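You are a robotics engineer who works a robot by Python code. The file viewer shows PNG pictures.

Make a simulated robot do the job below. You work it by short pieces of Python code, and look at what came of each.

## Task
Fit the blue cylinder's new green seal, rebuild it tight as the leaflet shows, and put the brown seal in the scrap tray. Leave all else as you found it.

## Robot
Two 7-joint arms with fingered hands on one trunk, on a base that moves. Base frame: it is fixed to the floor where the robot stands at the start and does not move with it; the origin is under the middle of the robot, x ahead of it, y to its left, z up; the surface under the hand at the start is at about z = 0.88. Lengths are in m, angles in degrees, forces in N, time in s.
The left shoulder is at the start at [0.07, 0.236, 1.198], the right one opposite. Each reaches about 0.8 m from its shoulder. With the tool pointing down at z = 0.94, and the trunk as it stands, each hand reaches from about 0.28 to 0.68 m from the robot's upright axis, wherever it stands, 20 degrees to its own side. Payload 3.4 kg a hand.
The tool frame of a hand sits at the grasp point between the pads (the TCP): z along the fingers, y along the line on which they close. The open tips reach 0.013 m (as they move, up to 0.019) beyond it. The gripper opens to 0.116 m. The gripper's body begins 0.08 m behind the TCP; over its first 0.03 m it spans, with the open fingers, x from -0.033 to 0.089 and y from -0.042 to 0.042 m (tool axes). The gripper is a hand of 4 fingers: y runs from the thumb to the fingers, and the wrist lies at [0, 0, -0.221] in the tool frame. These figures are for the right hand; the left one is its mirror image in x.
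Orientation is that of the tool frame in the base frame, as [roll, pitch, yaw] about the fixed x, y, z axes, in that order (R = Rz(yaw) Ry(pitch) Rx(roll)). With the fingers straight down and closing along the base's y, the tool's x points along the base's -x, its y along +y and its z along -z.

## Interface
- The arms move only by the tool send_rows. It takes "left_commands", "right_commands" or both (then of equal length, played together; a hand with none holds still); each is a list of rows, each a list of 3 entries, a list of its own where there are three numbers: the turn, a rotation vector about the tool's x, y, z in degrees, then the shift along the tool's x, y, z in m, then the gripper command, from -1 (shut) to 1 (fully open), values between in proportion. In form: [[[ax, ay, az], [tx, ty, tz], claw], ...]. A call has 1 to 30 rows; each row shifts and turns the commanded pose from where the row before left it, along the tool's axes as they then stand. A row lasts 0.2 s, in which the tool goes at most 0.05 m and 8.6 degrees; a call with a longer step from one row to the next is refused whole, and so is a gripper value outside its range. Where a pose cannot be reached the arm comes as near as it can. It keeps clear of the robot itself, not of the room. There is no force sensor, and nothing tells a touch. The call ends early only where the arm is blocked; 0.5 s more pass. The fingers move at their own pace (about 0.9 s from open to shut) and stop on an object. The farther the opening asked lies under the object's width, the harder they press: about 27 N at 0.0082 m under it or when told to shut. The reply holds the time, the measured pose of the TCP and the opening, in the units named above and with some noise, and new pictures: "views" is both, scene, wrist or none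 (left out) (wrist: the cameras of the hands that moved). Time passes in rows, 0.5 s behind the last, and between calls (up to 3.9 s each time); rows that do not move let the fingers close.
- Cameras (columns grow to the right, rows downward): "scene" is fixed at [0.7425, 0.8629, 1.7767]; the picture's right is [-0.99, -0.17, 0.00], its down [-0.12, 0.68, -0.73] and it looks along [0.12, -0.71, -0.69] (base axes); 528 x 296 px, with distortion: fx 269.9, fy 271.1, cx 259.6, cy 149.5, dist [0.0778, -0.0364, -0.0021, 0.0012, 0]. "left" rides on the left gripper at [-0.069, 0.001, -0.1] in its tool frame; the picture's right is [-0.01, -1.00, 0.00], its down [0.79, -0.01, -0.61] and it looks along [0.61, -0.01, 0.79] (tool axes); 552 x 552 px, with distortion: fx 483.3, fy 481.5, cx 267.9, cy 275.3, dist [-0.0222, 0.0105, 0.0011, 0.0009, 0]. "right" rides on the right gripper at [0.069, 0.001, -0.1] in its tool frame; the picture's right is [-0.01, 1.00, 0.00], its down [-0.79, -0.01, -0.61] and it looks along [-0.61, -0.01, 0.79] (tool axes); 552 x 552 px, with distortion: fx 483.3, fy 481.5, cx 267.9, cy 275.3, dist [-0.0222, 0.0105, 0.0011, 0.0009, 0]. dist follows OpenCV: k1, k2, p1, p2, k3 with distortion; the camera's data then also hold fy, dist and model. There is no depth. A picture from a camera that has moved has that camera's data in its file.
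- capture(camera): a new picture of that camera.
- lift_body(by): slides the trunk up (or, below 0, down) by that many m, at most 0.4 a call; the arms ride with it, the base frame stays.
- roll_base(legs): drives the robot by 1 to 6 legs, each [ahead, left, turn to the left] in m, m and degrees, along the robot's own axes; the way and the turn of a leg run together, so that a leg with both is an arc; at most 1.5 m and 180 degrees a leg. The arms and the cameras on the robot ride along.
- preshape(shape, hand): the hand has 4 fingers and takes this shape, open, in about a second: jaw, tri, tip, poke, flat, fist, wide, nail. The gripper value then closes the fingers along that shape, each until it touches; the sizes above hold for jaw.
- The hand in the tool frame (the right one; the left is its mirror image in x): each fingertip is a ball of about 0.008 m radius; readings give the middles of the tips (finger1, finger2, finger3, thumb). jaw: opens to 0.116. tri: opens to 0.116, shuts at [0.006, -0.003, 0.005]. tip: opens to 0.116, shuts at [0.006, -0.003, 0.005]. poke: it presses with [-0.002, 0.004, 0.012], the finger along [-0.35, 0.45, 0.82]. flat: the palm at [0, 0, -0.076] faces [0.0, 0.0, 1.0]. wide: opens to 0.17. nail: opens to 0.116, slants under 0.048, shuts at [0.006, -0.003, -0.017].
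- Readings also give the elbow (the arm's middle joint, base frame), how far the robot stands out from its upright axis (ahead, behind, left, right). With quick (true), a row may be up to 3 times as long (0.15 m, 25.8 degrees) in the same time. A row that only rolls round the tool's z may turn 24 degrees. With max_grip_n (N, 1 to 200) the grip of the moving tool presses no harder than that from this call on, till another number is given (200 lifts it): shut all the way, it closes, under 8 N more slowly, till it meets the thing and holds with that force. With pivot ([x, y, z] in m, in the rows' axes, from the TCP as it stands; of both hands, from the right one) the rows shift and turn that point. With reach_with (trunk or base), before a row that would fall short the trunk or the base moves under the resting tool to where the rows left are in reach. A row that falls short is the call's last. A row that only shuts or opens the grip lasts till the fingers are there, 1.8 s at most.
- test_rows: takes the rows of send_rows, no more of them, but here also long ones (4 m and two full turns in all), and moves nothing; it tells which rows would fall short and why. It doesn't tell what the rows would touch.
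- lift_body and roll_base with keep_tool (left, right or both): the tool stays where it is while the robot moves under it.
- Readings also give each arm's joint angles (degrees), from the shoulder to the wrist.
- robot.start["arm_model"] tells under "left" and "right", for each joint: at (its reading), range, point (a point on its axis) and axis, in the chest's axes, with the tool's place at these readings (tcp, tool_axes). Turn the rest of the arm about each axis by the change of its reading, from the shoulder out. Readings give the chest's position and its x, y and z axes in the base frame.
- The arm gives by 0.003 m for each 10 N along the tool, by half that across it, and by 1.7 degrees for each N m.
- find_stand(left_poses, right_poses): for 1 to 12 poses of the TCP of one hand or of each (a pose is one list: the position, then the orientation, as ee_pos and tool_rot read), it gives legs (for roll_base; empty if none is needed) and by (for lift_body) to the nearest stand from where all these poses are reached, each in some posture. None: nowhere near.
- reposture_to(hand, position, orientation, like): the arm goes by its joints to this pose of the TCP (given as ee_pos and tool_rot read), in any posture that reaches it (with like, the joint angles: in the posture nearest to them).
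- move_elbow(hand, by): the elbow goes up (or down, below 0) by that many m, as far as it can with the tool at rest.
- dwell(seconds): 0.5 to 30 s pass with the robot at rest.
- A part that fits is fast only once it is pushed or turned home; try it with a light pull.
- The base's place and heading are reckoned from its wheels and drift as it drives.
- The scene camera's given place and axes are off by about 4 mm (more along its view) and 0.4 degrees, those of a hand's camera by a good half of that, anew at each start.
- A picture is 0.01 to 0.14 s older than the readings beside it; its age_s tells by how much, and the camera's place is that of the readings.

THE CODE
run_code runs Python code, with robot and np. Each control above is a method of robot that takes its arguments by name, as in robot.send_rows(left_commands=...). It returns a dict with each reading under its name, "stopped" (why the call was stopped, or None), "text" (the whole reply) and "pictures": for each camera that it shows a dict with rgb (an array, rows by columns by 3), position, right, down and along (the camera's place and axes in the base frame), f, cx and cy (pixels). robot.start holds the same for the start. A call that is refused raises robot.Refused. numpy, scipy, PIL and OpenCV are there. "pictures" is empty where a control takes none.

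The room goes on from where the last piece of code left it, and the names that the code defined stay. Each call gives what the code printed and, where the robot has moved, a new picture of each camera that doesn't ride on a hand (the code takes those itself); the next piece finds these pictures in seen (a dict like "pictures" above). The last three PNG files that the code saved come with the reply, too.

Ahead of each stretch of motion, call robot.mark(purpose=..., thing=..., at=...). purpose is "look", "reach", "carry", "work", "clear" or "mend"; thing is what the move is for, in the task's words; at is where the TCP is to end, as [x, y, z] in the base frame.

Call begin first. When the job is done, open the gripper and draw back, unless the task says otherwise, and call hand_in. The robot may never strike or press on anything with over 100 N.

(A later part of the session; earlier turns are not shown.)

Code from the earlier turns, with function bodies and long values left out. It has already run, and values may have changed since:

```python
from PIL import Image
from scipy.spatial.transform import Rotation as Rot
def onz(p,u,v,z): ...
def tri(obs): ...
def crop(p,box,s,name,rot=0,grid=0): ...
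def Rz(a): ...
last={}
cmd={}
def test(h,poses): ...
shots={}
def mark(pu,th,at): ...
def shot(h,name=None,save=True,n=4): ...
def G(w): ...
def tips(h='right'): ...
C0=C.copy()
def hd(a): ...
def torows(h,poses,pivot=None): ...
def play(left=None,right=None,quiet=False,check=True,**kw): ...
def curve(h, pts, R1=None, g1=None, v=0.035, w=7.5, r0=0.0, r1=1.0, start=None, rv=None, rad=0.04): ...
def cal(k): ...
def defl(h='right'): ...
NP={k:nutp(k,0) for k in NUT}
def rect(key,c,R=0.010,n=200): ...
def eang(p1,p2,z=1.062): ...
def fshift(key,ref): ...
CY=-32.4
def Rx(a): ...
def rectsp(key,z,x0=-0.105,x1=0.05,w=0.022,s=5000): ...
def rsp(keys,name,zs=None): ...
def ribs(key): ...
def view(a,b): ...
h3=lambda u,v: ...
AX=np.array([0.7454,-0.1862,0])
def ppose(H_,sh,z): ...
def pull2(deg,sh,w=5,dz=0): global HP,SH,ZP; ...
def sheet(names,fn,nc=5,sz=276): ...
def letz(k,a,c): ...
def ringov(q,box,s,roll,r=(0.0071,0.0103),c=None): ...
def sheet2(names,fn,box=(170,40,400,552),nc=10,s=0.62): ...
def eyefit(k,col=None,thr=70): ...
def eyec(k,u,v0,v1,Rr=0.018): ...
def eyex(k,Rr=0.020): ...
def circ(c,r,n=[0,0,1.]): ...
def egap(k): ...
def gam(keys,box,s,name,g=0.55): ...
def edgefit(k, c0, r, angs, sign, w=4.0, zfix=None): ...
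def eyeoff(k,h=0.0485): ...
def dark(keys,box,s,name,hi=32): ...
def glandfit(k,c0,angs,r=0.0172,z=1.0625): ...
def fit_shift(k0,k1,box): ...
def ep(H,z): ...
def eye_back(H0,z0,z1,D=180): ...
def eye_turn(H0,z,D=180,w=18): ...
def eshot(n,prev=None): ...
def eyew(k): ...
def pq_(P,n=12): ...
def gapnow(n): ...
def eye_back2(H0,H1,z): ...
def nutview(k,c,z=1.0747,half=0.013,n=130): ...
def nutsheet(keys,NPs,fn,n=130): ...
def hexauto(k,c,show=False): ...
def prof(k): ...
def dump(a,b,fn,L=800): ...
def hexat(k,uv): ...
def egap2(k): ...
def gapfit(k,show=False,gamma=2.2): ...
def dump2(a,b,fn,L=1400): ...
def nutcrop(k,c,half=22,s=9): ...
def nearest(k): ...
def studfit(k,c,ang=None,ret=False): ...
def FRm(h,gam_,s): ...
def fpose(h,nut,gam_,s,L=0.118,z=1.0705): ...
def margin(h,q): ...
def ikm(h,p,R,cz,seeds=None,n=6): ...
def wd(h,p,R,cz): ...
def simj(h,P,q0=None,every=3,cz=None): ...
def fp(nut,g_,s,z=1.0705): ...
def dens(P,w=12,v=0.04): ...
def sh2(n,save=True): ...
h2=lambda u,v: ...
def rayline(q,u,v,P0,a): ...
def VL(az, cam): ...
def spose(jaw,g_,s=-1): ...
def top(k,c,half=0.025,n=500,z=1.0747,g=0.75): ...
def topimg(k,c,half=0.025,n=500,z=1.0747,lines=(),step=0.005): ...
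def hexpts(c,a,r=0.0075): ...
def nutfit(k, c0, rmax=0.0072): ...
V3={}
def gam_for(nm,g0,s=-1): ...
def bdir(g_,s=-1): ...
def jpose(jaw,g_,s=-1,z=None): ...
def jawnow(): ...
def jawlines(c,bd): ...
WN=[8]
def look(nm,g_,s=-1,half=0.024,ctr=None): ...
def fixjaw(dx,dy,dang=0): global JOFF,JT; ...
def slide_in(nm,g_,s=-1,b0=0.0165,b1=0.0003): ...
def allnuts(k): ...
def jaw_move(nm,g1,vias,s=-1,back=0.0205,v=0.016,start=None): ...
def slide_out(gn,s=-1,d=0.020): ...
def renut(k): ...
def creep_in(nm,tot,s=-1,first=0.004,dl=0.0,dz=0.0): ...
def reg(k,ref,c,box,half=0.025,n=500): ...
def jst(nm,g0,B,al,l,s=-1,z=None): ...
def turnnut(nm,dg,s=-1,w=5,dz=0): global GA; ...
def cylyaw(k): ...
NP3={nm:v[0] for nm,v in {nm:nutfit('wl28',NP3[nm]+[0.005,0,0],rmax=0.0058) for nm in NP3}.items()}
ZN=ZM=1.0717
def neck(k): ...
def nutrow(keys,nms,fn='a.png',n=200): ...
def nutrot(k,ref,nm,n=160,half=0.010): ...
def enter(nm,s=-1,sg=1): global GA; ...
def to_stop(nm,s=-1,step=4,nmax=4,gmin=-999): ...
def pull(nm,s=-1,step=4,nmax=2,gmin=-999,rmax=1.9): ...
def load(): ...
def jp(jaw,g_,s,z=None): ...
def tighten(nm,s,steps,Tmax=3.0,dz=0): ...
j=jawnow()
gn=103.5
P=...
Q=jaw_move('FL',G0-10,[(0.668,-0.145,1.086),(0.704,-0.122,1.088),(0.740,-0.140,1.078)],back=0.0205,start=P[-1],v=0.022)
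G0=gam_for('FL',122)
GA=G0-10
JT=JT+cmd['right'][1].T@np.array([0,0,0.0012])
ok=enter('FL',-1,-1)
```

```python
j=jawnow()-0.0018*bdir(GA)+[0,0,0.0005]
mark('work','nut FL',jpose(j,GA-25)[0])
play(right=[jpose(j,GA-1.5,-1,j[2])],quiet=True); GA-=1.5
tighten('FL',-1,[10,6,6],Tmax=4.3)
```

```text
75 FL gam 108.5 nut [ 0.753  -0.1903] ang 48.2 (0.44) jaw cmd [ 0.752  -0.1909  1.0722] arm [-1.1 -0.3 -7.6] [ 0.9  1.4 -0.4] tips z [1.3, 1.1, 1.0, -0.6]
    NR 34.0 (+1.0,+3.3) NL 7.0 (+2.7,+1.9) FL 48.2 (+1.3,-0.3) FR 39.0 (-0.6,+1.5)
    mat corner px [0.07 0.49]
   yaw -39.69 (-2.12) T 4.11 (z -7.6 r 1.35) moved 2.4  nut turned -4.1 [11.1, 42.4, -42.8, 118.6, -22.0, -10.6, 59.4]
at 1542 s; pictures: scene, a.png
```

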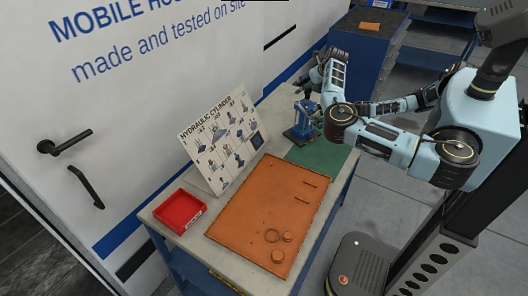

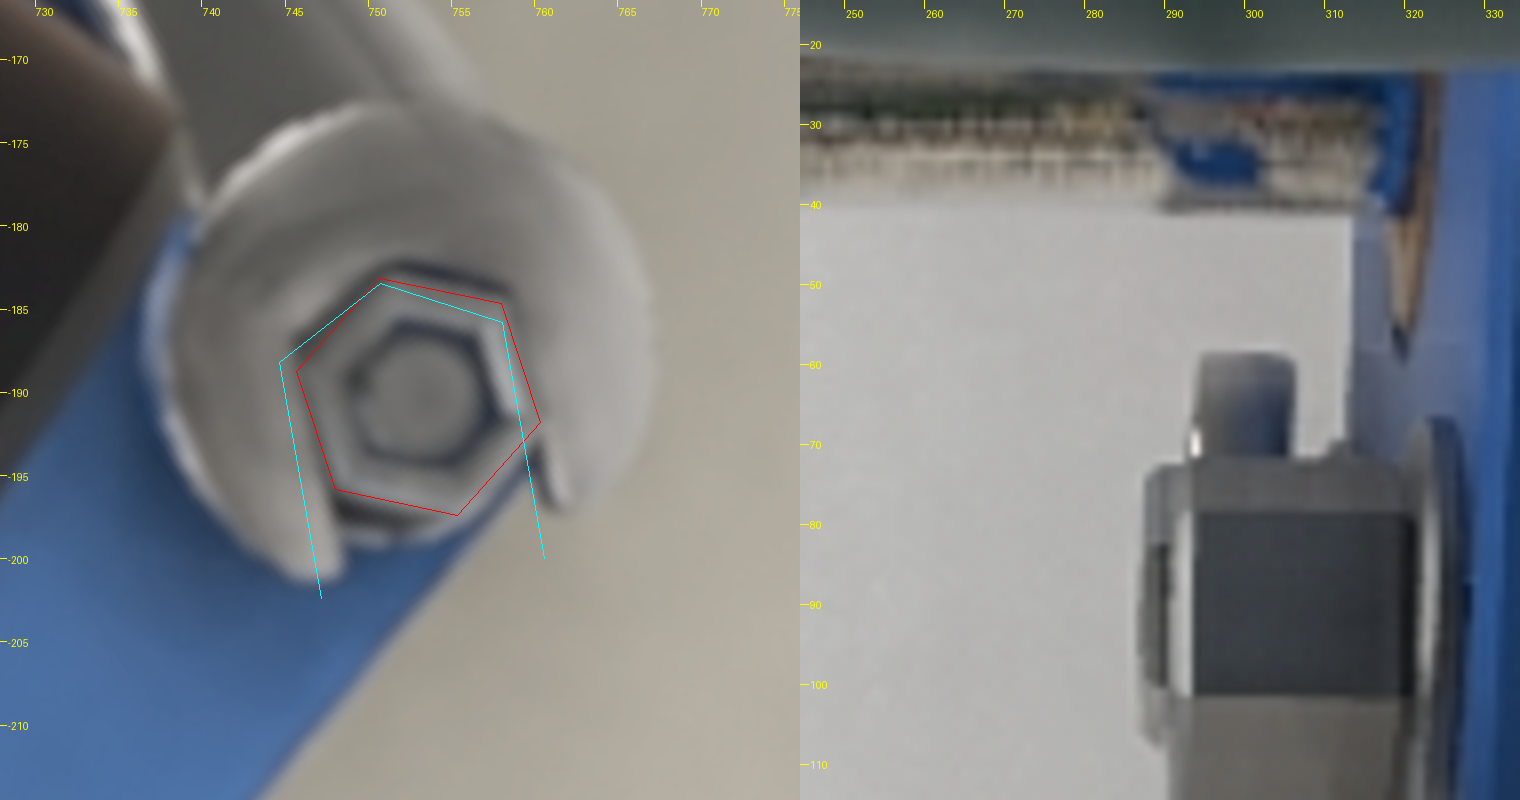

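```python
from scipy.interpolate import PchipInterpolator
def Rhr(head,roll,pitch=0):  # right hand pointing to heading, rolled about its z from state s=-1
    return FRm('right',head+90,-1)@Rot.from_euler('z',roll,degrees=True).as_matrix()
def flow(keys,v=0.03,w=7.5,wr=7.5,Rf=Rhr,g=-1.0):
    K=np.array(keys,float); d=np.r_[0,np.cumsum([max(np.linalg.norm(K[i+1,:3]-K[i,:3])/v,np.linalg.norm(K[i+1,3:]-K[i,3:])/w,0.3) for i in range(len(K)-1)])]
    f=PchipInterpolator(d,K); t=np.linspace(0,d[-1],600); F=f(t)
    c=np.r_[0,np.cumsum(np.maximum(np.linalg.norm(np.diff(F[:,:3],axis=0),axis=1)/v,np.linalg.norm(np.diff(F[:,3:],axis=0),axis=1)/w)+1e-6)]
    n=int(np.ceil(c[-1])); wt=np.array([.3,.7]+[1]*max(n-2,0)+[.7,.3]); s=np.cumsum(wt)/wt.sum()*c[-1]
    return [(x[:3],Rf(*x[3:]),g) for x in f(np.interp(s,c,t))]
def box(lo,hi,n=4): return np.array(np.meshgrid(*[np.linspace(a,b,n) for a,b in zip(lo,hi)])).reshape(3,-1).T
def rpts():
    sp=[JT+(np.array([0.03,0,0.004])-JT)*t for t in np.linspace(0,1,14)]+[JT+0.015*np.array([np.cos(a),0,np.sin(a)]) for a in np.arange(0,6.28,0.5)]
    return np.vstack([sp,box([-0.033,-0.05,-0.08],[0.033,0.05,0.013],5),box([-0.04,-0.045,-0.22],[0.09,0.045,-0.08],6)])
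def obst():
    c=np.mean([NP3[n] for n in NP3],0); Rc=Rz(-39.5)
    cy=np.vstack([box([-0.04,-0.04,0.9],[0.04,0.04,1.0765],14),box([-0.06,-0.06,0.88],[0.06,0.06,0.93],8),box([-0.056,-0.01,1.04],[-0.04,0.01,1.06],3),box([-0.01,-0.023,1.08],[0.01,0.023,1.15],8)])@Rc.T+c
    p,R=cmd['left']; lh=np.vstack([box([-0.033,0.05,-0.08],[0.033,0.08,0.015],6),box([-0.033,-0.08,-0.08],[0.033,-0.05,0.015],6),box([-0.089,-0.045,-0.25],[0.04,0.045,-0.08],8)])@R.T+p
    return cy,lh
from scipy.spatial import cKDTree
def clear(Ps):
    cy,lh=obst(); T1,T2=cKDTree(cy),cKDTree(lh); X=rpts()
    return [(round(T1.query(p+X@R.T)[0].min()*1000),round(T2.query(p+X@R.T)[0].min()*1000),round((p+X@R.T)[:,2].min(),3)) for p,R,g in Ps]
renut('wl75'); o=allnuts('wl75')
for n in NP3: NP3[n]=o[n][0]+np.array([-0.0006,0,0])
V3.update(FL=48.2,FR=39.2,NR=33.8,NL=6)
gn=114.5; j=np.r_[NP3['FL'][:2]+0.001*hd(107)[:2],1.0722]
P=[jpose(j,111.5,-1,1.0722),jpose(j,gn,-1,1.0722)]+[jpose(j+b*bdir(gn),gn,-1,z) for b,z in ((0.004,1.0725),(0.012,1.073),(0.021,1.076))]
G0=gam_for('FR',270,1); print(G0)
def key(jaw,g_,s,roll): p,R,_=jpose(np.array(jaw),g_,s,jaw[2]); return [*p,g_+90*s-(360 if s==1 else 0),roll]
je=NP3['FR']+0.0215*bdir(G0+10,1); j2=NP3['FR']+0.045*bdir(G0+10,1)
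for sgn in (1,-1):
    keys=[[*P[-1][0],gn-90,0],key((0.735,-0.135,1.086),112,-1,0),key((0.690,-0.118,1.09),108,-1,0),key((0.62,-0.15,1.092),104,-1,sgn*10),[0.565,-0.15,1.10,8,sgn*70],[0.565,-0.28,1.10,6,sgn*130],[0.60,-0.395,1.09,8,sgn*175],key((j2[0],j2[1],1.076),G0+10,1,sgn*180),key((je[0],je[1],ZM+0.001),G0+10,1,sgn*180)]
    Q=flow(keys,v=0.03,w=8); print(sgn,len(Q)); print(clear(Q)); simj('right',Q,every=4)
```

```text
nuts shift [1.1 1.7 0. ]
    NR 34.0 (-0.2,+1.6) NL 6.2 (+1.6,+0.2) FL 48.4 (+0.2,-1.9) FR 38.8 (-1.7,-0.1)
    mat corner px [0.07 0.49]
270.9
1 34
[(2, 49, np.float64(1.035)), (8, 43, np.float64(1.04)), (13, 48, np.float64(1.045)), (19, 67, np.float64(1.046)), (30, 82, np.float64(1.046)), (32, 84, np.float64(1.044)), (33, 91, np.float64(1.042)), (38, 92, np.float64(1.035)), (41, 88, np.float64(1.018)), (43, 81, np.float64(1.003)), (46, 74, np.float64(0.989)), (49, 64, np.float64(0.977)), (50, 51, np.float64(0.967)), (47, 41, np.float64(0.96)), (46, 39, np.float64(0.956)), (48, 43, np.float64(0.954)), (51, 46, np.float64(0.955)), (56, 48, np.float64(0.958)), (61, 46, np.float64(0.964)), (67, 46, np.float64(0.973)), (68, 54, np.float64(0.984)), (68, 59, np.float64(0.998)), (67, 62, np.float64(1.012)), (66, 69, np.float64(1.028)), (66, 79, np.float64(1.038)), (67, 70, np.float64(1.038)), (70, 58, np.float64(1.038)), (63, 50, np.float64(1.035)), (49, 51, np.float64(1.033)), (33, 61, np.float64(1.03)), (18, 73, np.float64(1.027)), (14, 88, np.float64(1.022)), (3, 86, np.float64(1.017)), (4, 82, np.float64(1.016))]
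0 [ 0.676 -0.048  1.085] [13, 43, -45, 120, -21, -9, 59] elbow [ 0.21 -0.28  1.08] wrist [ 0.47 -0.14  1.08] 0.0 0.0
4 [ 0.6   -0.007  1.097] [-5, 41, -47, 137, -44, -26, 68] elbow [ 0.15 -0.25  1.07] wrist [ 0.39 -0.07  1.1 ] 0.0 0.0
8 [ 0.567 -0.073  1.099] [-38, 15, -13, 142, 52, -16, -16] elbow [ 0.05 -0.11  1.06] wrist [ 0.35 -0.12  1.09] 2.8 0.7
12 [ 0.565 -0.135  1.1  ] [-38, 20, -1, 142, 63, -17, 16] elbow [ 0.04 -0.14  1.07] wrist [ 0.35 -0.17  1.1 ] 0.0 0.0
16 [ 0.565 -0.2    1.1  ] [-35, 20, 10, 137, 83, -23, 36] elbow [ 0.05 -0.15  1.06] wrist [ 0.35 -0.23  1.1 ] 0.0 0.0
20 [ 0.565 -0.269  1.1  ] [-31, 23, 20, 128, 98, -29, 61] elbow [ 0.07 -0.17  1.06] wrist [ 0.34 -0.29  1.1 ] 0.0 0.0
24 [ 0.575 -0.346  1.097] [-22, 31, 23, 113, 112, -35, 85] elbow [ 0.09 -0.22  1.07] wrist [ 0.35 -0.37  1.1 ] 0.0 0.0
28 [ 0.646 -0.403  1.084] [1, 37, 11, 88, 118, -41, 98] elbow [ 0.18 -0.27  1.07] wrist [ 0.43 -0.44  1.08] 0.0 0.0
32 [ 0.734 -0.396  1.067] [22, 30, -1, 68, 115, -42, 94] elbow [ 0.26 -0.27  1.08] wrist [ 0.52 -0.44  1.07] 0.0 0.0
33 [ 0.73  -0.388  1.066] [20, 30, 0, 71, 115, -41, 95] elbow [ 0.26 -0.27  1.08] wrist [ 0.51 -0.43  1.07] 0.0 0.0
-1 34
[(2, 49, np.float64(1.035)), (8, 43, np.float64(1.04)), (13, 48, np.float64(1.045)), (20, 66, np.float64(1.046)), (39, 74, np.float64(1.046)), (57, 58, np.float64(1.041)), (68, 37, np.float64(1.031)), (70, 22, np.float64(1.022)), (73, 5, np.float64(1.014)), (79, 9, np.float64(1.008)), (79, 2, np.float64(1.003)), (74, 9, np.float64(1.0)), (73, 6, np.float64(0.999)), (71, 8, np.float64(1.0)), (72, 13, np.float64(1.003)), (74, 16, np.float64(1.007)), (77, 18, np.float64(1.007)), (79, 19, np.float64(1.003)), (80, 19, np.float64(1.0)), (82, 18, np.float64(0.999)), (85, 18, np.float64(1.001)), (88, 22, np.float64(1.003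)), (95, 24, np.float64(1.008)), (101, 27, np.float64(1.013)), (98, 30, np.float64(1.02)), (91, 33, np.float64(1.027)), (81, 36, np.float64(1.035)), (69, 37, np.float64(1.035)), (52, 42, np.float64(1.033)), (36, 55, np.float64(1.03)), (19, 70, np.float64(1.027)), (14, 88, np.float64(1.022)), (3, 86, np.float64(1.017)), (4, 82, np.float64(1.016))]
0 [ 0.676 -0.048  1.085] [13, 43, -45, 120, -21, -9, 59] elbow [ 0.21 -0.28  1.08] wrist [ 0.47 -0.14  1.08] 0.0 0.0
4 [ 0.6   -0.007  1.097] [-3, 42, -48, 137, -45, -27, 64] elbow [ 0.15 -0.26  1.07] wrist [ 0.39 -0.07  1.1 ] 0.0 0.0
8 [ 0.567 -0.073  1.099] [-38, 15, -13, 142, 52, -16, -79] elbow [ 0.05 -0.11  1.06] wrist [ 0.35 -0.12  1.09] 2.7 0.7
12 [ 0.565 -0.135  1.1  ] [-38, 25, -3, 142, 57, -13, -101] elbow [ 0.04 -0.16  1.07] wrist [ 0.35 -0.17  1.1 ] 0.0 0.0
16 [ 0.565 -0.2    1.1  ] [-39, 45, 6, 137, 53, 0, -110] elbow [ 0.04 -0.25  1.12] wrist [ 0.35 -0.23  1.1 ] 0.0 0.0
20 [ 0.565 -0.269  1.1  ] [-45, 58, 15, 128, 43, 10, -117] elbow [ 0.05 -0.29  1.17] wrist [ 0.34 -0.29  1.1 ] 0.0 0.0
24 [ 0.575 -0.346  1.097] [-43, 69, 17, 113, 31, 21, -126] elbow [ 0.07 -0.33  1.2 ] wrist [ 0.35 -0.37  1.1 ] 0.0 0.0
28 [ 0.646 -0.403  1.084] [5, 67, -22, 88, 7, 27, -122] elbow [ 0.15 -0.34  1.17] wrist [ 0.43 -0.44  1.08] 0.0 0.0
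32 [ 0.734 -0.396  1.067] [32, 52, -40, 68, -7, 30, -115] elbow [ 0.24 -0.33  1.14] wrist [ 0.52 -0.44  1.07] 0.0 0.0
33 [ 0.73  -0.388  1.066] [30, 52, -39, 71, -7, 28, -116] elbow [ 0.23 -0.33  1.14] wrist [ 0.51 -0.43  1.07] 0.0 0.0
at 1542 s; pictures: none, as the robot has not moved
```

```python
sgn=1; je=NP3['FR']+0.023*bdir(G0+10,1)
keys=[[*P[-1][0],gn-90,0],key((0.735,-0.135,1.086),112,-1,0),key((0.690,-0.118,1.09),108,-1,0),key((0.628,-0.15,1.088),104,-1,10),[0.578,-0.15,1.088,8,70],[0.578,-0.28,1.088,5,130],[0.615,-0.39,1.082,6,175],key((j2[0],j2[1],1.077),G0+9,1,180),key((je[0],je[1],ZM+0.002),G0+10,1,180)]
Q=flow(keys,v=0.033,w=8.2); print(len(Q)); print([c[:2] for c in clear(Q)],min(c[2] for c in clear(Q)))
def testall(h,Ps,n=30):
    idx=np.unique(np.linspace(0,len(Ps)-1,min(n,len(Ps))).round().astype(int)); print(robot.test_rows(**{h+'_commands':torows(h,[Ps[i] for i in idx])})['text'])
testall('right',P+Q)
testall('right',P+Q+[jpose(NP3['FR'],g_,1) for g_ in (270,260,250,240,230,220)])
```

```text
32
[(2, 48), (9, 42), (13, 51), (22, 73), (25, 82), (24, 89), (26, 95), (32, 91), (32, 84), (34, 77), (36, 67), (35, 56), (31, 43), (30, 35), (31, 33), (35, 38), (39, 40), (43, 39), (49, 36), (54, 42), (54, 47), (52, 52), (50, 57), (49, 68), (49, 73), (53, 59), (48, 53), (33, 60), (18, 71), (13, 85), (4, 86), (4, 82)] 0.942
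every row is in reach
right fingertips at the last pose, as now bent (base frame): [[0.735, -0.408, 1.066], [0.728, -0.37, 1.062], [0.728, -0.37, 1.075], [0.734, -0.407, 1.071]]
every row is in reach
right fingertips at the last pose, as now bent (base frame): [[0.589, -0.32, 1.064], [0.619, -0.296, 1.06], [0.619, -0.296, 1.073], [0.59, -0.318, 1.069]]
at 1542 s; pictures: scene
```

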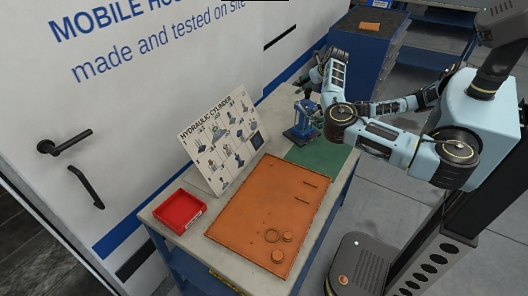

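```python
mark('clear','nut FL',P[-1][0]); play(right=P,quiet=True); defl()
mark('reach','nut FR',Q[-1][0]); play(right=Q); GA=G0+10
look('FR',GA,1); allnuts('wl%d'%(WN[0]-1))
```

```text
tool-frame err mm [-11.5  -0.8  -5.3] deg [ 0.7 -1.3 -0.2] tips y [2.2, 5.9, -7.7, -2.5] z [1.3, 1.1, 1.0, -0.6]
right pos [ 0.7317 -0.3887  1.0681] err mm [0.8 0.2 0.6] deg [ 0.  -0.2 -0.1] w 0.0 q [18.9, 29.1, 2.0, 72.5, 112.3, -41.9, 96.1] t 1553.5
76 FR gam 280.9 nut [ 0.7172 -0.2361] ang 7.1 (0.05) jaw cmd [ 0.7228 -0.2569  1.0737] arm [-0.1 -0.6  0.8] [ 0.2  0.1 -0. ] tips z [3.0, 2.9, 3.3, 4.2]
    NR 42.0 (+1.7,+4.9) NL 11.1 (-1.0,+2.5) FL 51.2 (-1.9,-1.5) FR 7.1 (+2.0,-1.0)
    mat corner px [-1.09  0.06]
at 1553 s; pictures: scene, a.png
```

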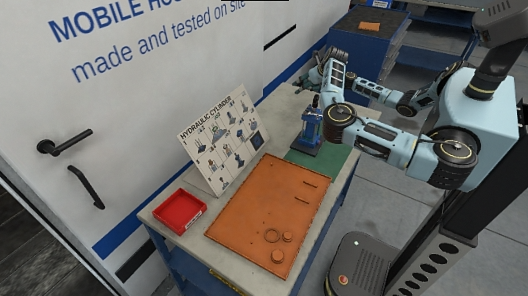

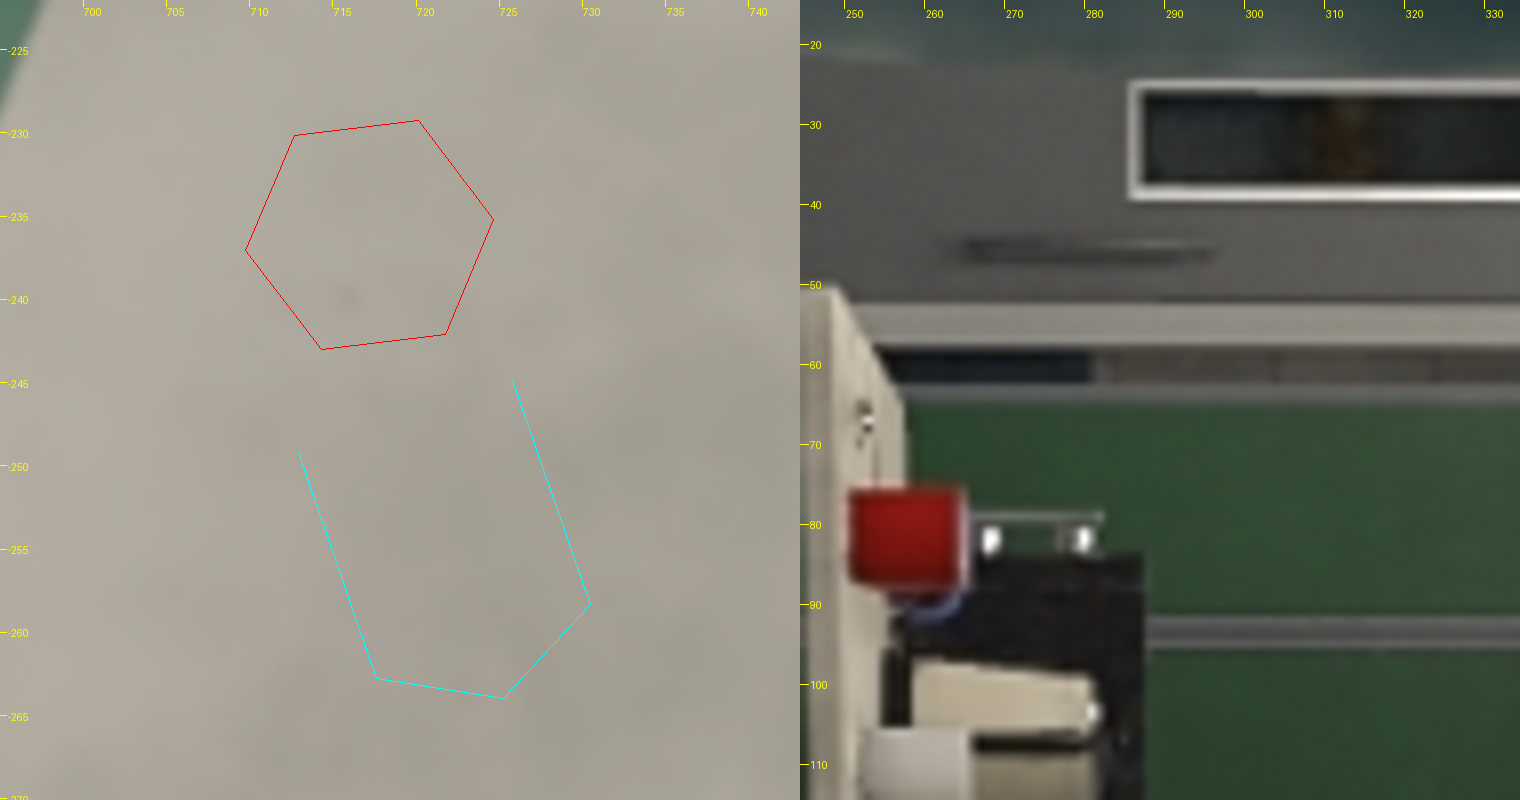

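```python
p=shot('scene','s_m5',n=6,save=False); crop(p,(250,70,400,220),7,'a.png',grid=10)
Image.fromarray(shots['wl76']['rgb']).resize((1104,1104),Image.BICUBIC).save('b.png')
Image.fromarray(shots['wr76']['rgb']).resize((1104,1104),Image.BICUBIC).save('c.png')
tips('right'); tips('left'); defl('left')
```

```text
[[0.0186, 0.0046, 0.003], [-0.0193, 0.0021, 0.0029], [-0.0187, -0.0038, 0.0033], [0.018, -0.0044, 0.0042]]
[[-0.0188, 0.0661, 0.0044], [0.0191, 0.0666, 0.0049], [0.0187, -0.0659, 0.0042], [-0.0185, -0.0666, 0.0046]]
  tool-frame err mm [-0.2  1.5  0. ] deg [-0.  0. -0.] tips y [66.1, 66.6, -65.9, -66.6] z [4.4, 4.9, 4.2, 4.6]
at 1553 s; pictures: a.png, b.png, c.png
```

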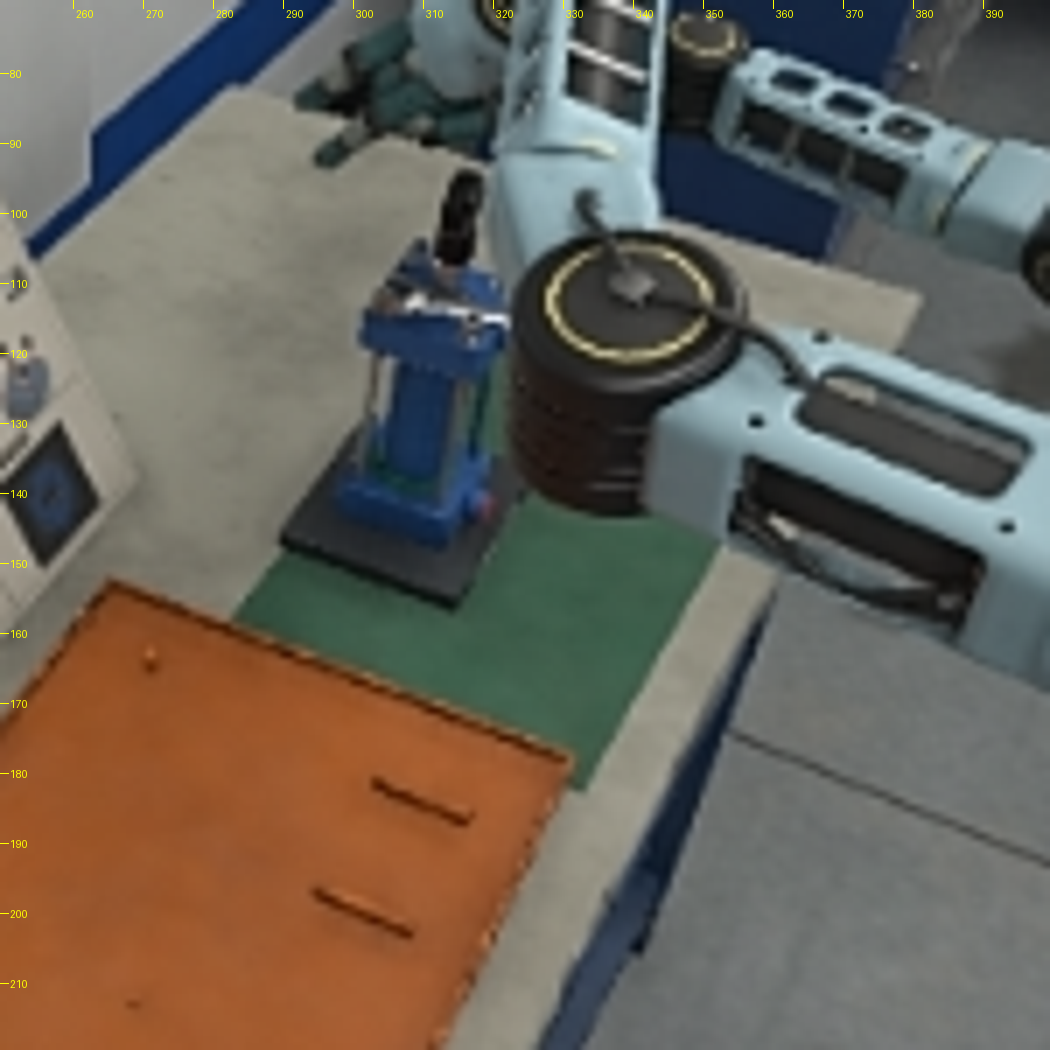

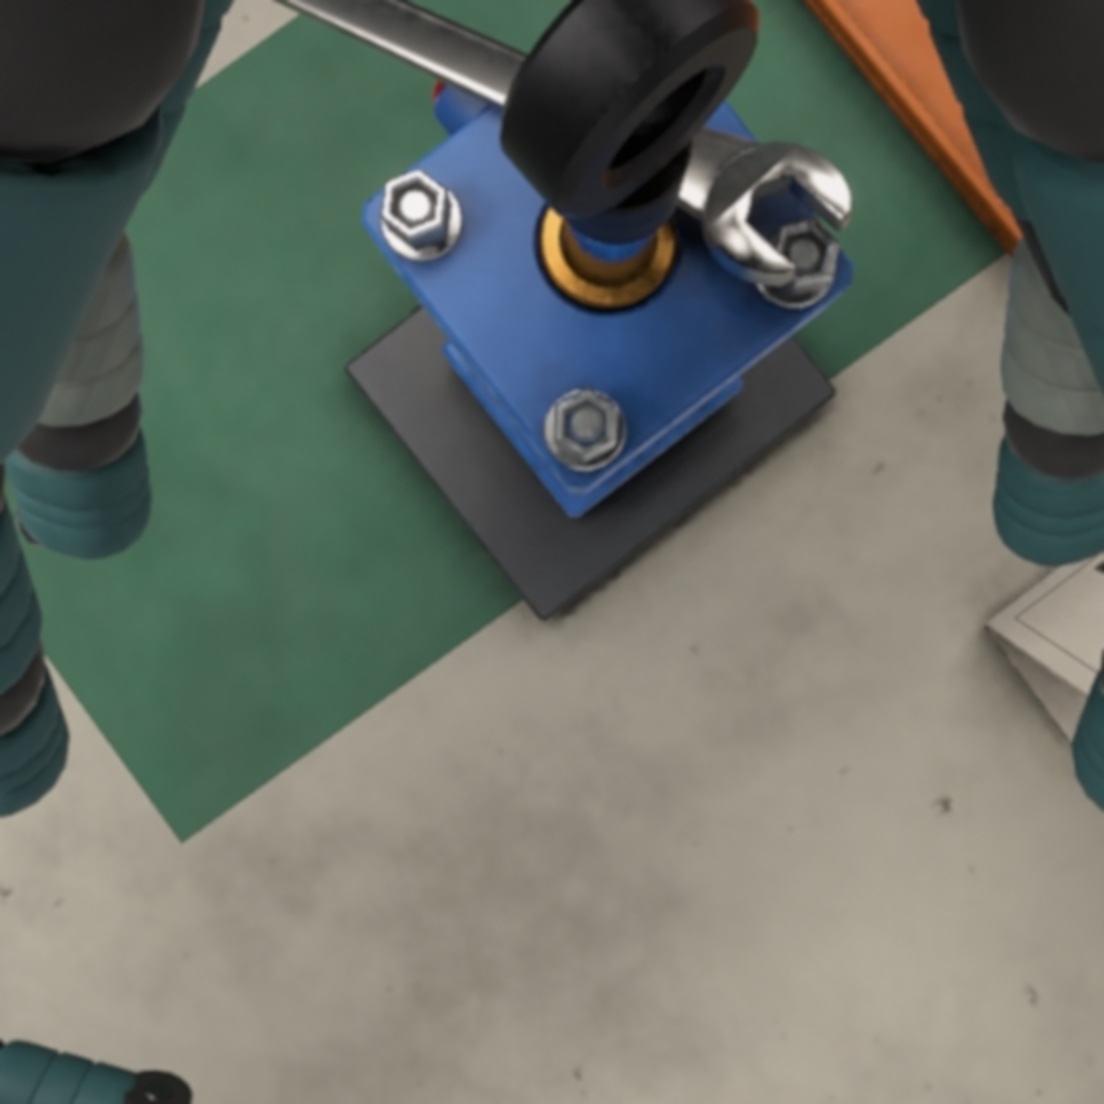

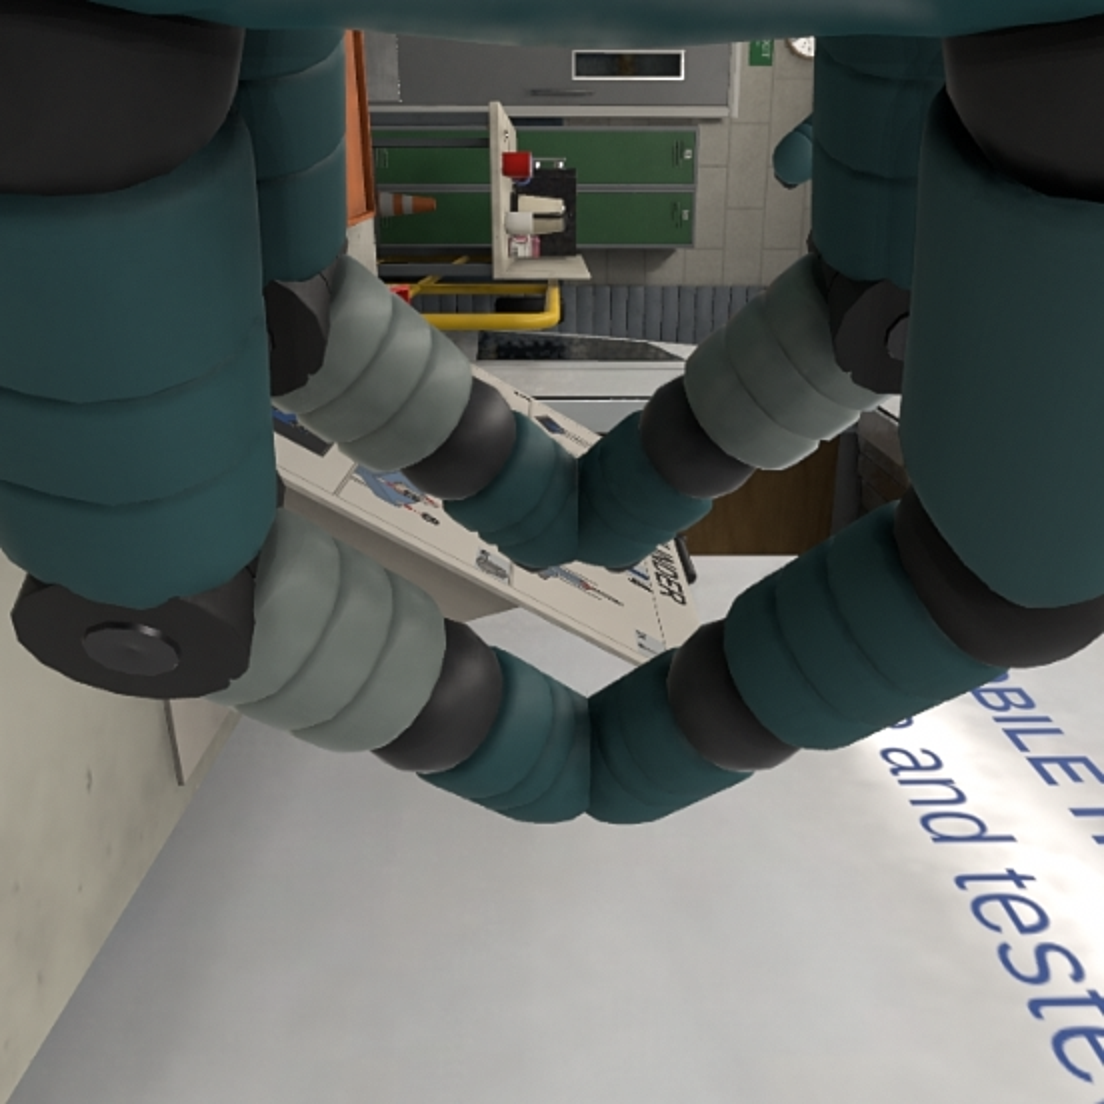

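```python
q=cal('wl76'); NPold={k:v.copy() for k,v in NP3.items()}
for n,(u,v) in dict(NR=(413,203),FR=(586,424),FL=(804,254)).items():
    X=onz(q,*h2(u,v),1.0747); c,a,s_=nutfit('wl76',np.r_[X[:2],0],0.0058); NP3[n]=c; print(n,c.round(4),round(a,1),round(s_,2))
NP3['NL']=NP3['NR']+NP3['FL']-NP3['FR']; C=0.5*(NP3['NR']+NP3['FL']); print('centre',C,'was',np.mean(list(NPold.values()),0))
print('yaw',np.degrees(np.arctan2(*(NP3['FL']-NP3['NR'])[1::-1]))-45,np.degrees(np.arctan2(*(NP3['FR']-NP3['NR'])[1::-1])),np.degrees(np.arctan2(*(NP3['FL']-NP3['FR'])[1::-1]))-90)
topimg('wl76',C+[-0.02,0,0],0.085,1100,lines=[(hexpts(NP3['NL'],0),'red')],step=0.01).save('a.png')
topimg('wl76',NP3['FL'],0.025,900).save('b.png')
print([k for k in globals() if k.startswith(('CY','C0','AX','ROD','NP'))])
```

```text
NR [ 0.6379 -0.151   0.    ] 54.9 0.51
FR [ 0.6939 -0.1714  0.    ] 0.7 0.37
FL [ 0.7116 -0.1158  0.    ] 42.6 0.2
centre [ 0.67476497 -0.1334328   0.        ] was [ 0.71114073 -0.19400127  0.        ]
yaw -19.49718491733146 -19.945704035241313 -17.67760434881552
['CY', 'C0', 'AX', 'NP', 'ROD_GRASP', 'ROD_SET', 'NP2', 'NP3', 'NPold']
at 1553 s; pictures: a.png, b.png
```

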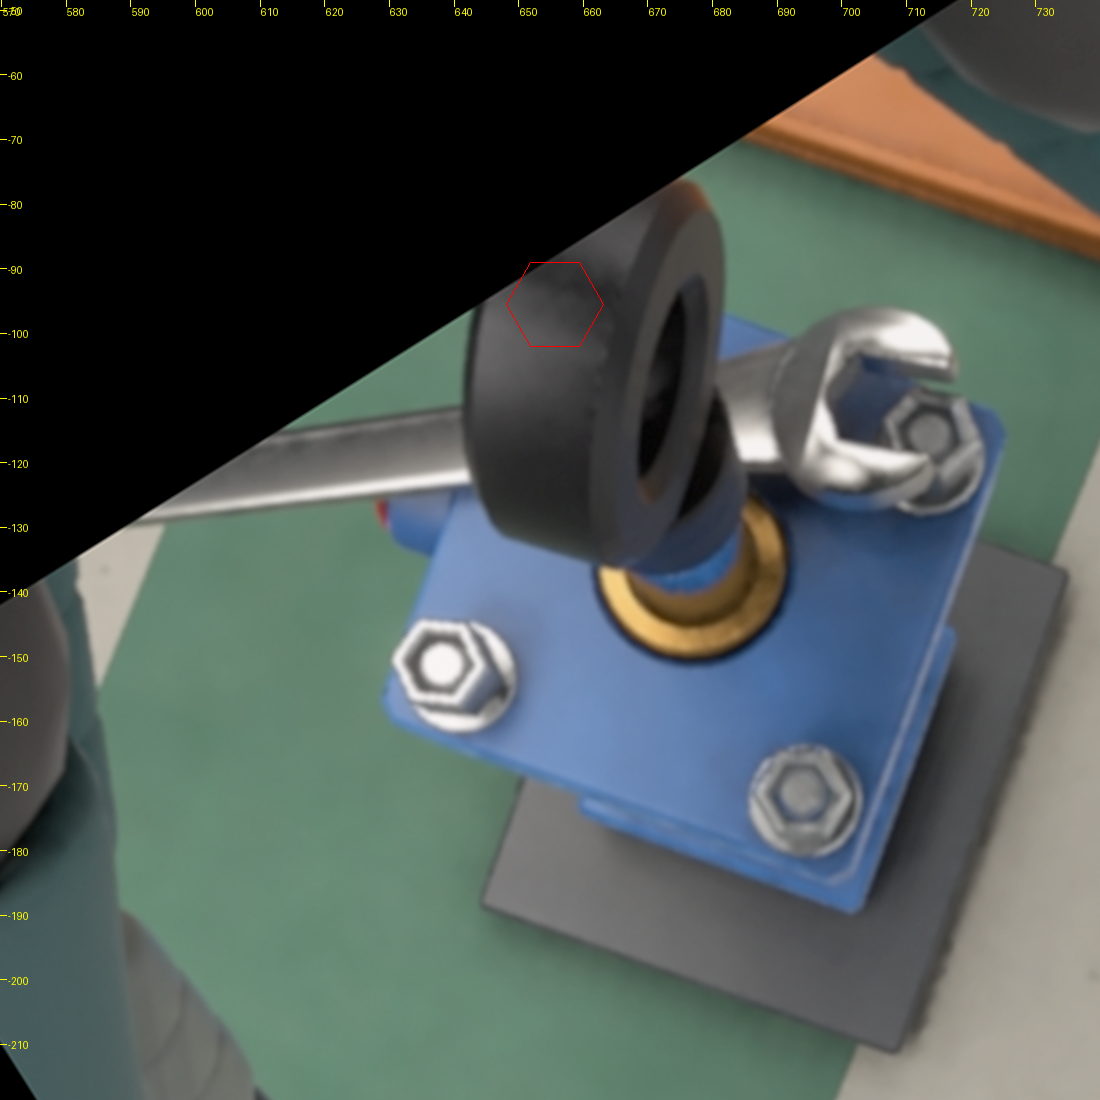

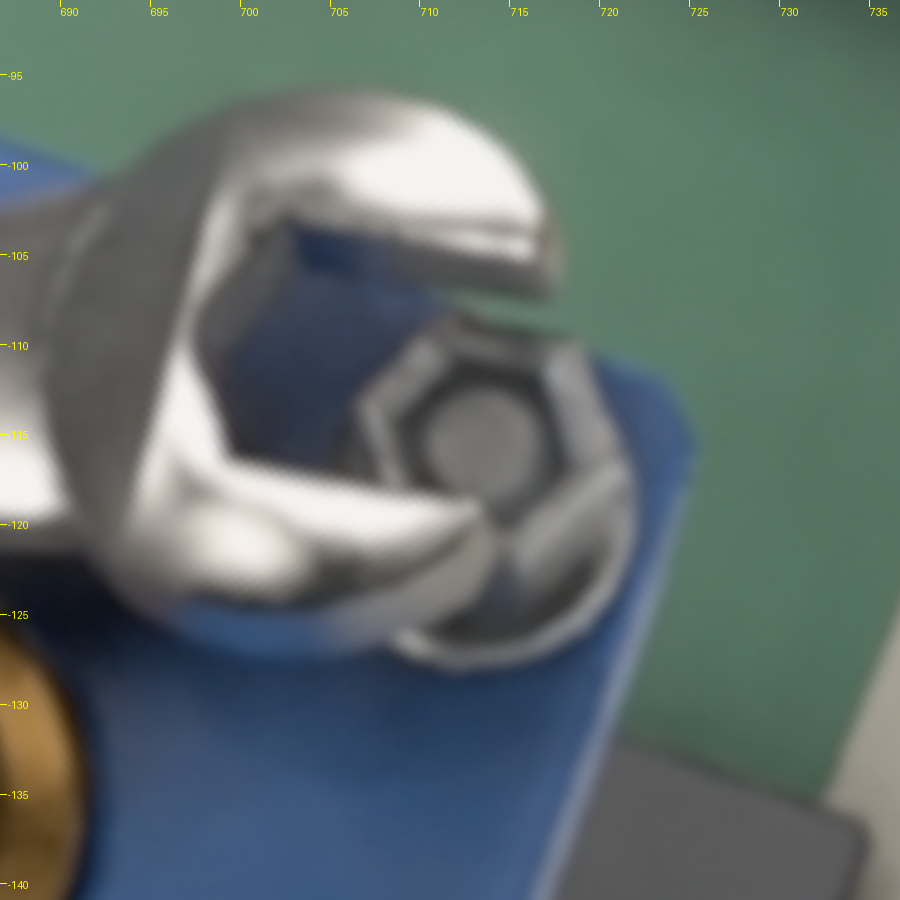

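```python
print(CY,C0,AX,NP)
NP3['FL']=np.array([0.7137,-0.1153,0]); NP3['NL']=NP3['NR']+NP3['FL']-NP3['FR']; C=0.5*(NP3['NR']+NP3['FL']); print(C,NP3)
S=shots['s_m5']; q=cal('wl76')
print(tri([(q,*h2(786,207)),(S,304.5,112.3)]))
print('eye top',tri([(q,*h2(620,50)),(S,316,95)]))
keysR=[[*cmd['right'][0],10.9,180],[0.64,-0.36,1.075,20,120],[0.545,-0.29,1.065,42,45],[0.51,-0.205,1.05,62,0]]
QR=flow(keysR,v=0.035,w=8.4); QR=[(p,R,-1+(G(0.05)+1)*min(1,(i+1)/len(QR)*1.3)) for i,(p,R,g) in enumerate(QR)]
print(len(QR)); simj('right',QR,every=4)
pl,Rl=VL(-58,(0.640,-0.135,1.31)); print(pl,cmd['left'][0],Rot.from_matrix(cmd['left'][1].T@Rl).as_rotvec(degrees=True))
QL=curve('left',[cmd['left'][0]+[-0.005,0.005,0.028],pl],Rl,v=0.012,rad=0.015)
test('right',QR); test('left',QL)
for g_ in (175,180,185): print(g_,ikm('right',np.array([0.575,-0.127,1.04]),FRm('right',g_,-1),last['chest position'][2],seeds=[[13,57,-25,80,149,-90,-99]]))
```

```text
-32.4 [ 0.7041 -0.2049  0.    ] [ 0.7454 -0.1862  0.    ] {'NL': array([ 0.6962, -0.1548,  0.    ]), 'NR': array([ 0.666 , -0.2038,  0.    ]), 'FR': array([ 0.71385301, -0.2341787 ,  0.        ]), 'FL': array([ 0.7447, -0.185 ,  0.    ])}
[ 0.67579209 -0.13316313  0.        ] {'NR': array([ 0.63788418, -0.15102626,  0.        ]), 'NL': array([ 0.65763703, -0.09495489,  0.        ]), 'FL': array([ 0.7137, -0.1153,  0.    ]), 'FR': array([ 0.69394715, -0.17137136,  0.        ])}
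(array([ 0.71026959, -0.11480979,  1.08777644]), [array([10.9,  7.3]), array([1.2, 0.1])])
eye top (array([ 0.67786165, -0.13996888,  1.16148474]), [array([1.1, 0.7]), array([ 0.1, -0. ])])
25
0 [ 0.727 -0.388  1.068] [19, 29, 2, 72, 112, -43, 94] elbow [ 0.26 -0.26  1.07] wrist [ 0.51 -0.43  1.07] 0.0 0.0
4 [ 0.68  -0.376  1.073] [9, 30, 10, 82, 111, -49, 67] elbow [ 0.22 -0.25  1.06] wrist [ 0.47 -0.43  1.07] 0.0 0.0
8 [ 0.634 -0.357  1.075] [2, 29, 17, 88, 112, -58, 36] elbow [ 0.19 -0.24  1.05] wrist [ 0.43 -0.44  1.07] 0.0 0.0
12 [ 0.59  -0.332  1.072] [-3, 28, 22, 91, 114, -70, 3] elbow [ 0.17 -0.23  1.05] wrist [ 0.4  -0.44  1.07] 0.0 0.0
16 [ 0.553 -0.299  1.066] [-6, 29, 24, 92, 117, -80, -30] elbow [ 0.16 -0.23  1.05] wrist [ 0.38 -0.44  1.07] 0.0 0.0
20 [ 0.525 -0.252  1.059] [-7, 28, 21, 94, 119, -89, -62] elbow [ 0.16 -0.23  1.05] wrist [ 0.39 -0.43  1.06] 0.0 0.0
24 [ 0.51  -0.205  1.05 ] [-7, 26, 18, 95, 118, -96, -84] elbow [ 0.16 -0.22  1.04] wrist [ 0.41 -0.4   1.05] 0.0 0.0
[ 0.64262731 -0.14109166  1.18868228] [ 0.70829445 -0.20056286  1.15890654] [-0.01528335  0.00370381 -0.03867125]
every row is in reach
right fingertips at the last pose, as now bent (base frame): [[0.495, -0.193, 1.054], [0.528, -0.211, 1.053], [0.528, -0.211, 1.046], [0.496, -0.193, 1.045]]
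every row is in reach
left fingertips at the last pose, as now bent (base frame): [[0.708, -0.121, 1.197], [0.692, -0.096, 1.173], [0.58, -0.165, 1.174], [0.596, -0.191, 1.196]]
175 (np.float64(29.695430725383048), array([ 38.45786912,  48.08647332, -57.28512588,  74.34455507,
       -27.35395456,  85.30456927,  73.24338621]))
180 (np.float64(26.938502640331336), array([ 56.44327596,  47.81089934, -83.98503903,  68.72948072,
       -13.73498498,  88.06149736,  64.46445651]))
185 (np.float64(18.63386238371382), array([ 49.30975594,  41.96364614, -68.50449494,  62.78607023,
       -25.46500541,  96.36613762,  70.41813901]))
at 1553 s; pictures: scene
```

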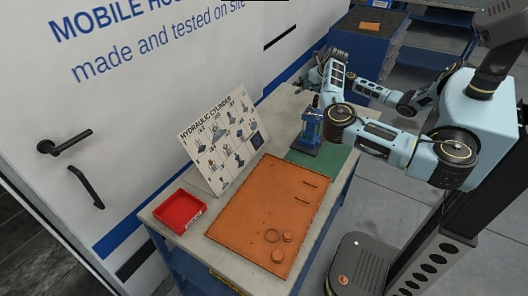

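```python
mark('mend','spanner lying on the cylinder head',QR[-1][0])
play(left=QL,right=QR)
sh2(77); WN[0]=78
p=shot('scene','s_m6',n=6,save=False); crop(p,(270,80,380,170),10,'a.png',grid=10)
```

```text
left pos [ 0.6417 -0.1403  1.1886] err mm [-0.9  0.8 -0.1] deg [ 0. -0.  0.] w 0.1159 q [88.4, 9.8, -75.1, 98.5, -118.5, 80.4, -39.8] t 1558.9
right pos [ 0.5104 -0.2052  1.0504] err mm [ 0.4 -0.2  0.4] deg [ 0.2 -0.  -0.3] w 0.0486 q [-4.7, 19.6, 22.4, 95.9, 112.1, -101.5, -81.3] t 1558.9
at 1559 s; pictures: scene, wl77.png, wr77.png, a.png
```

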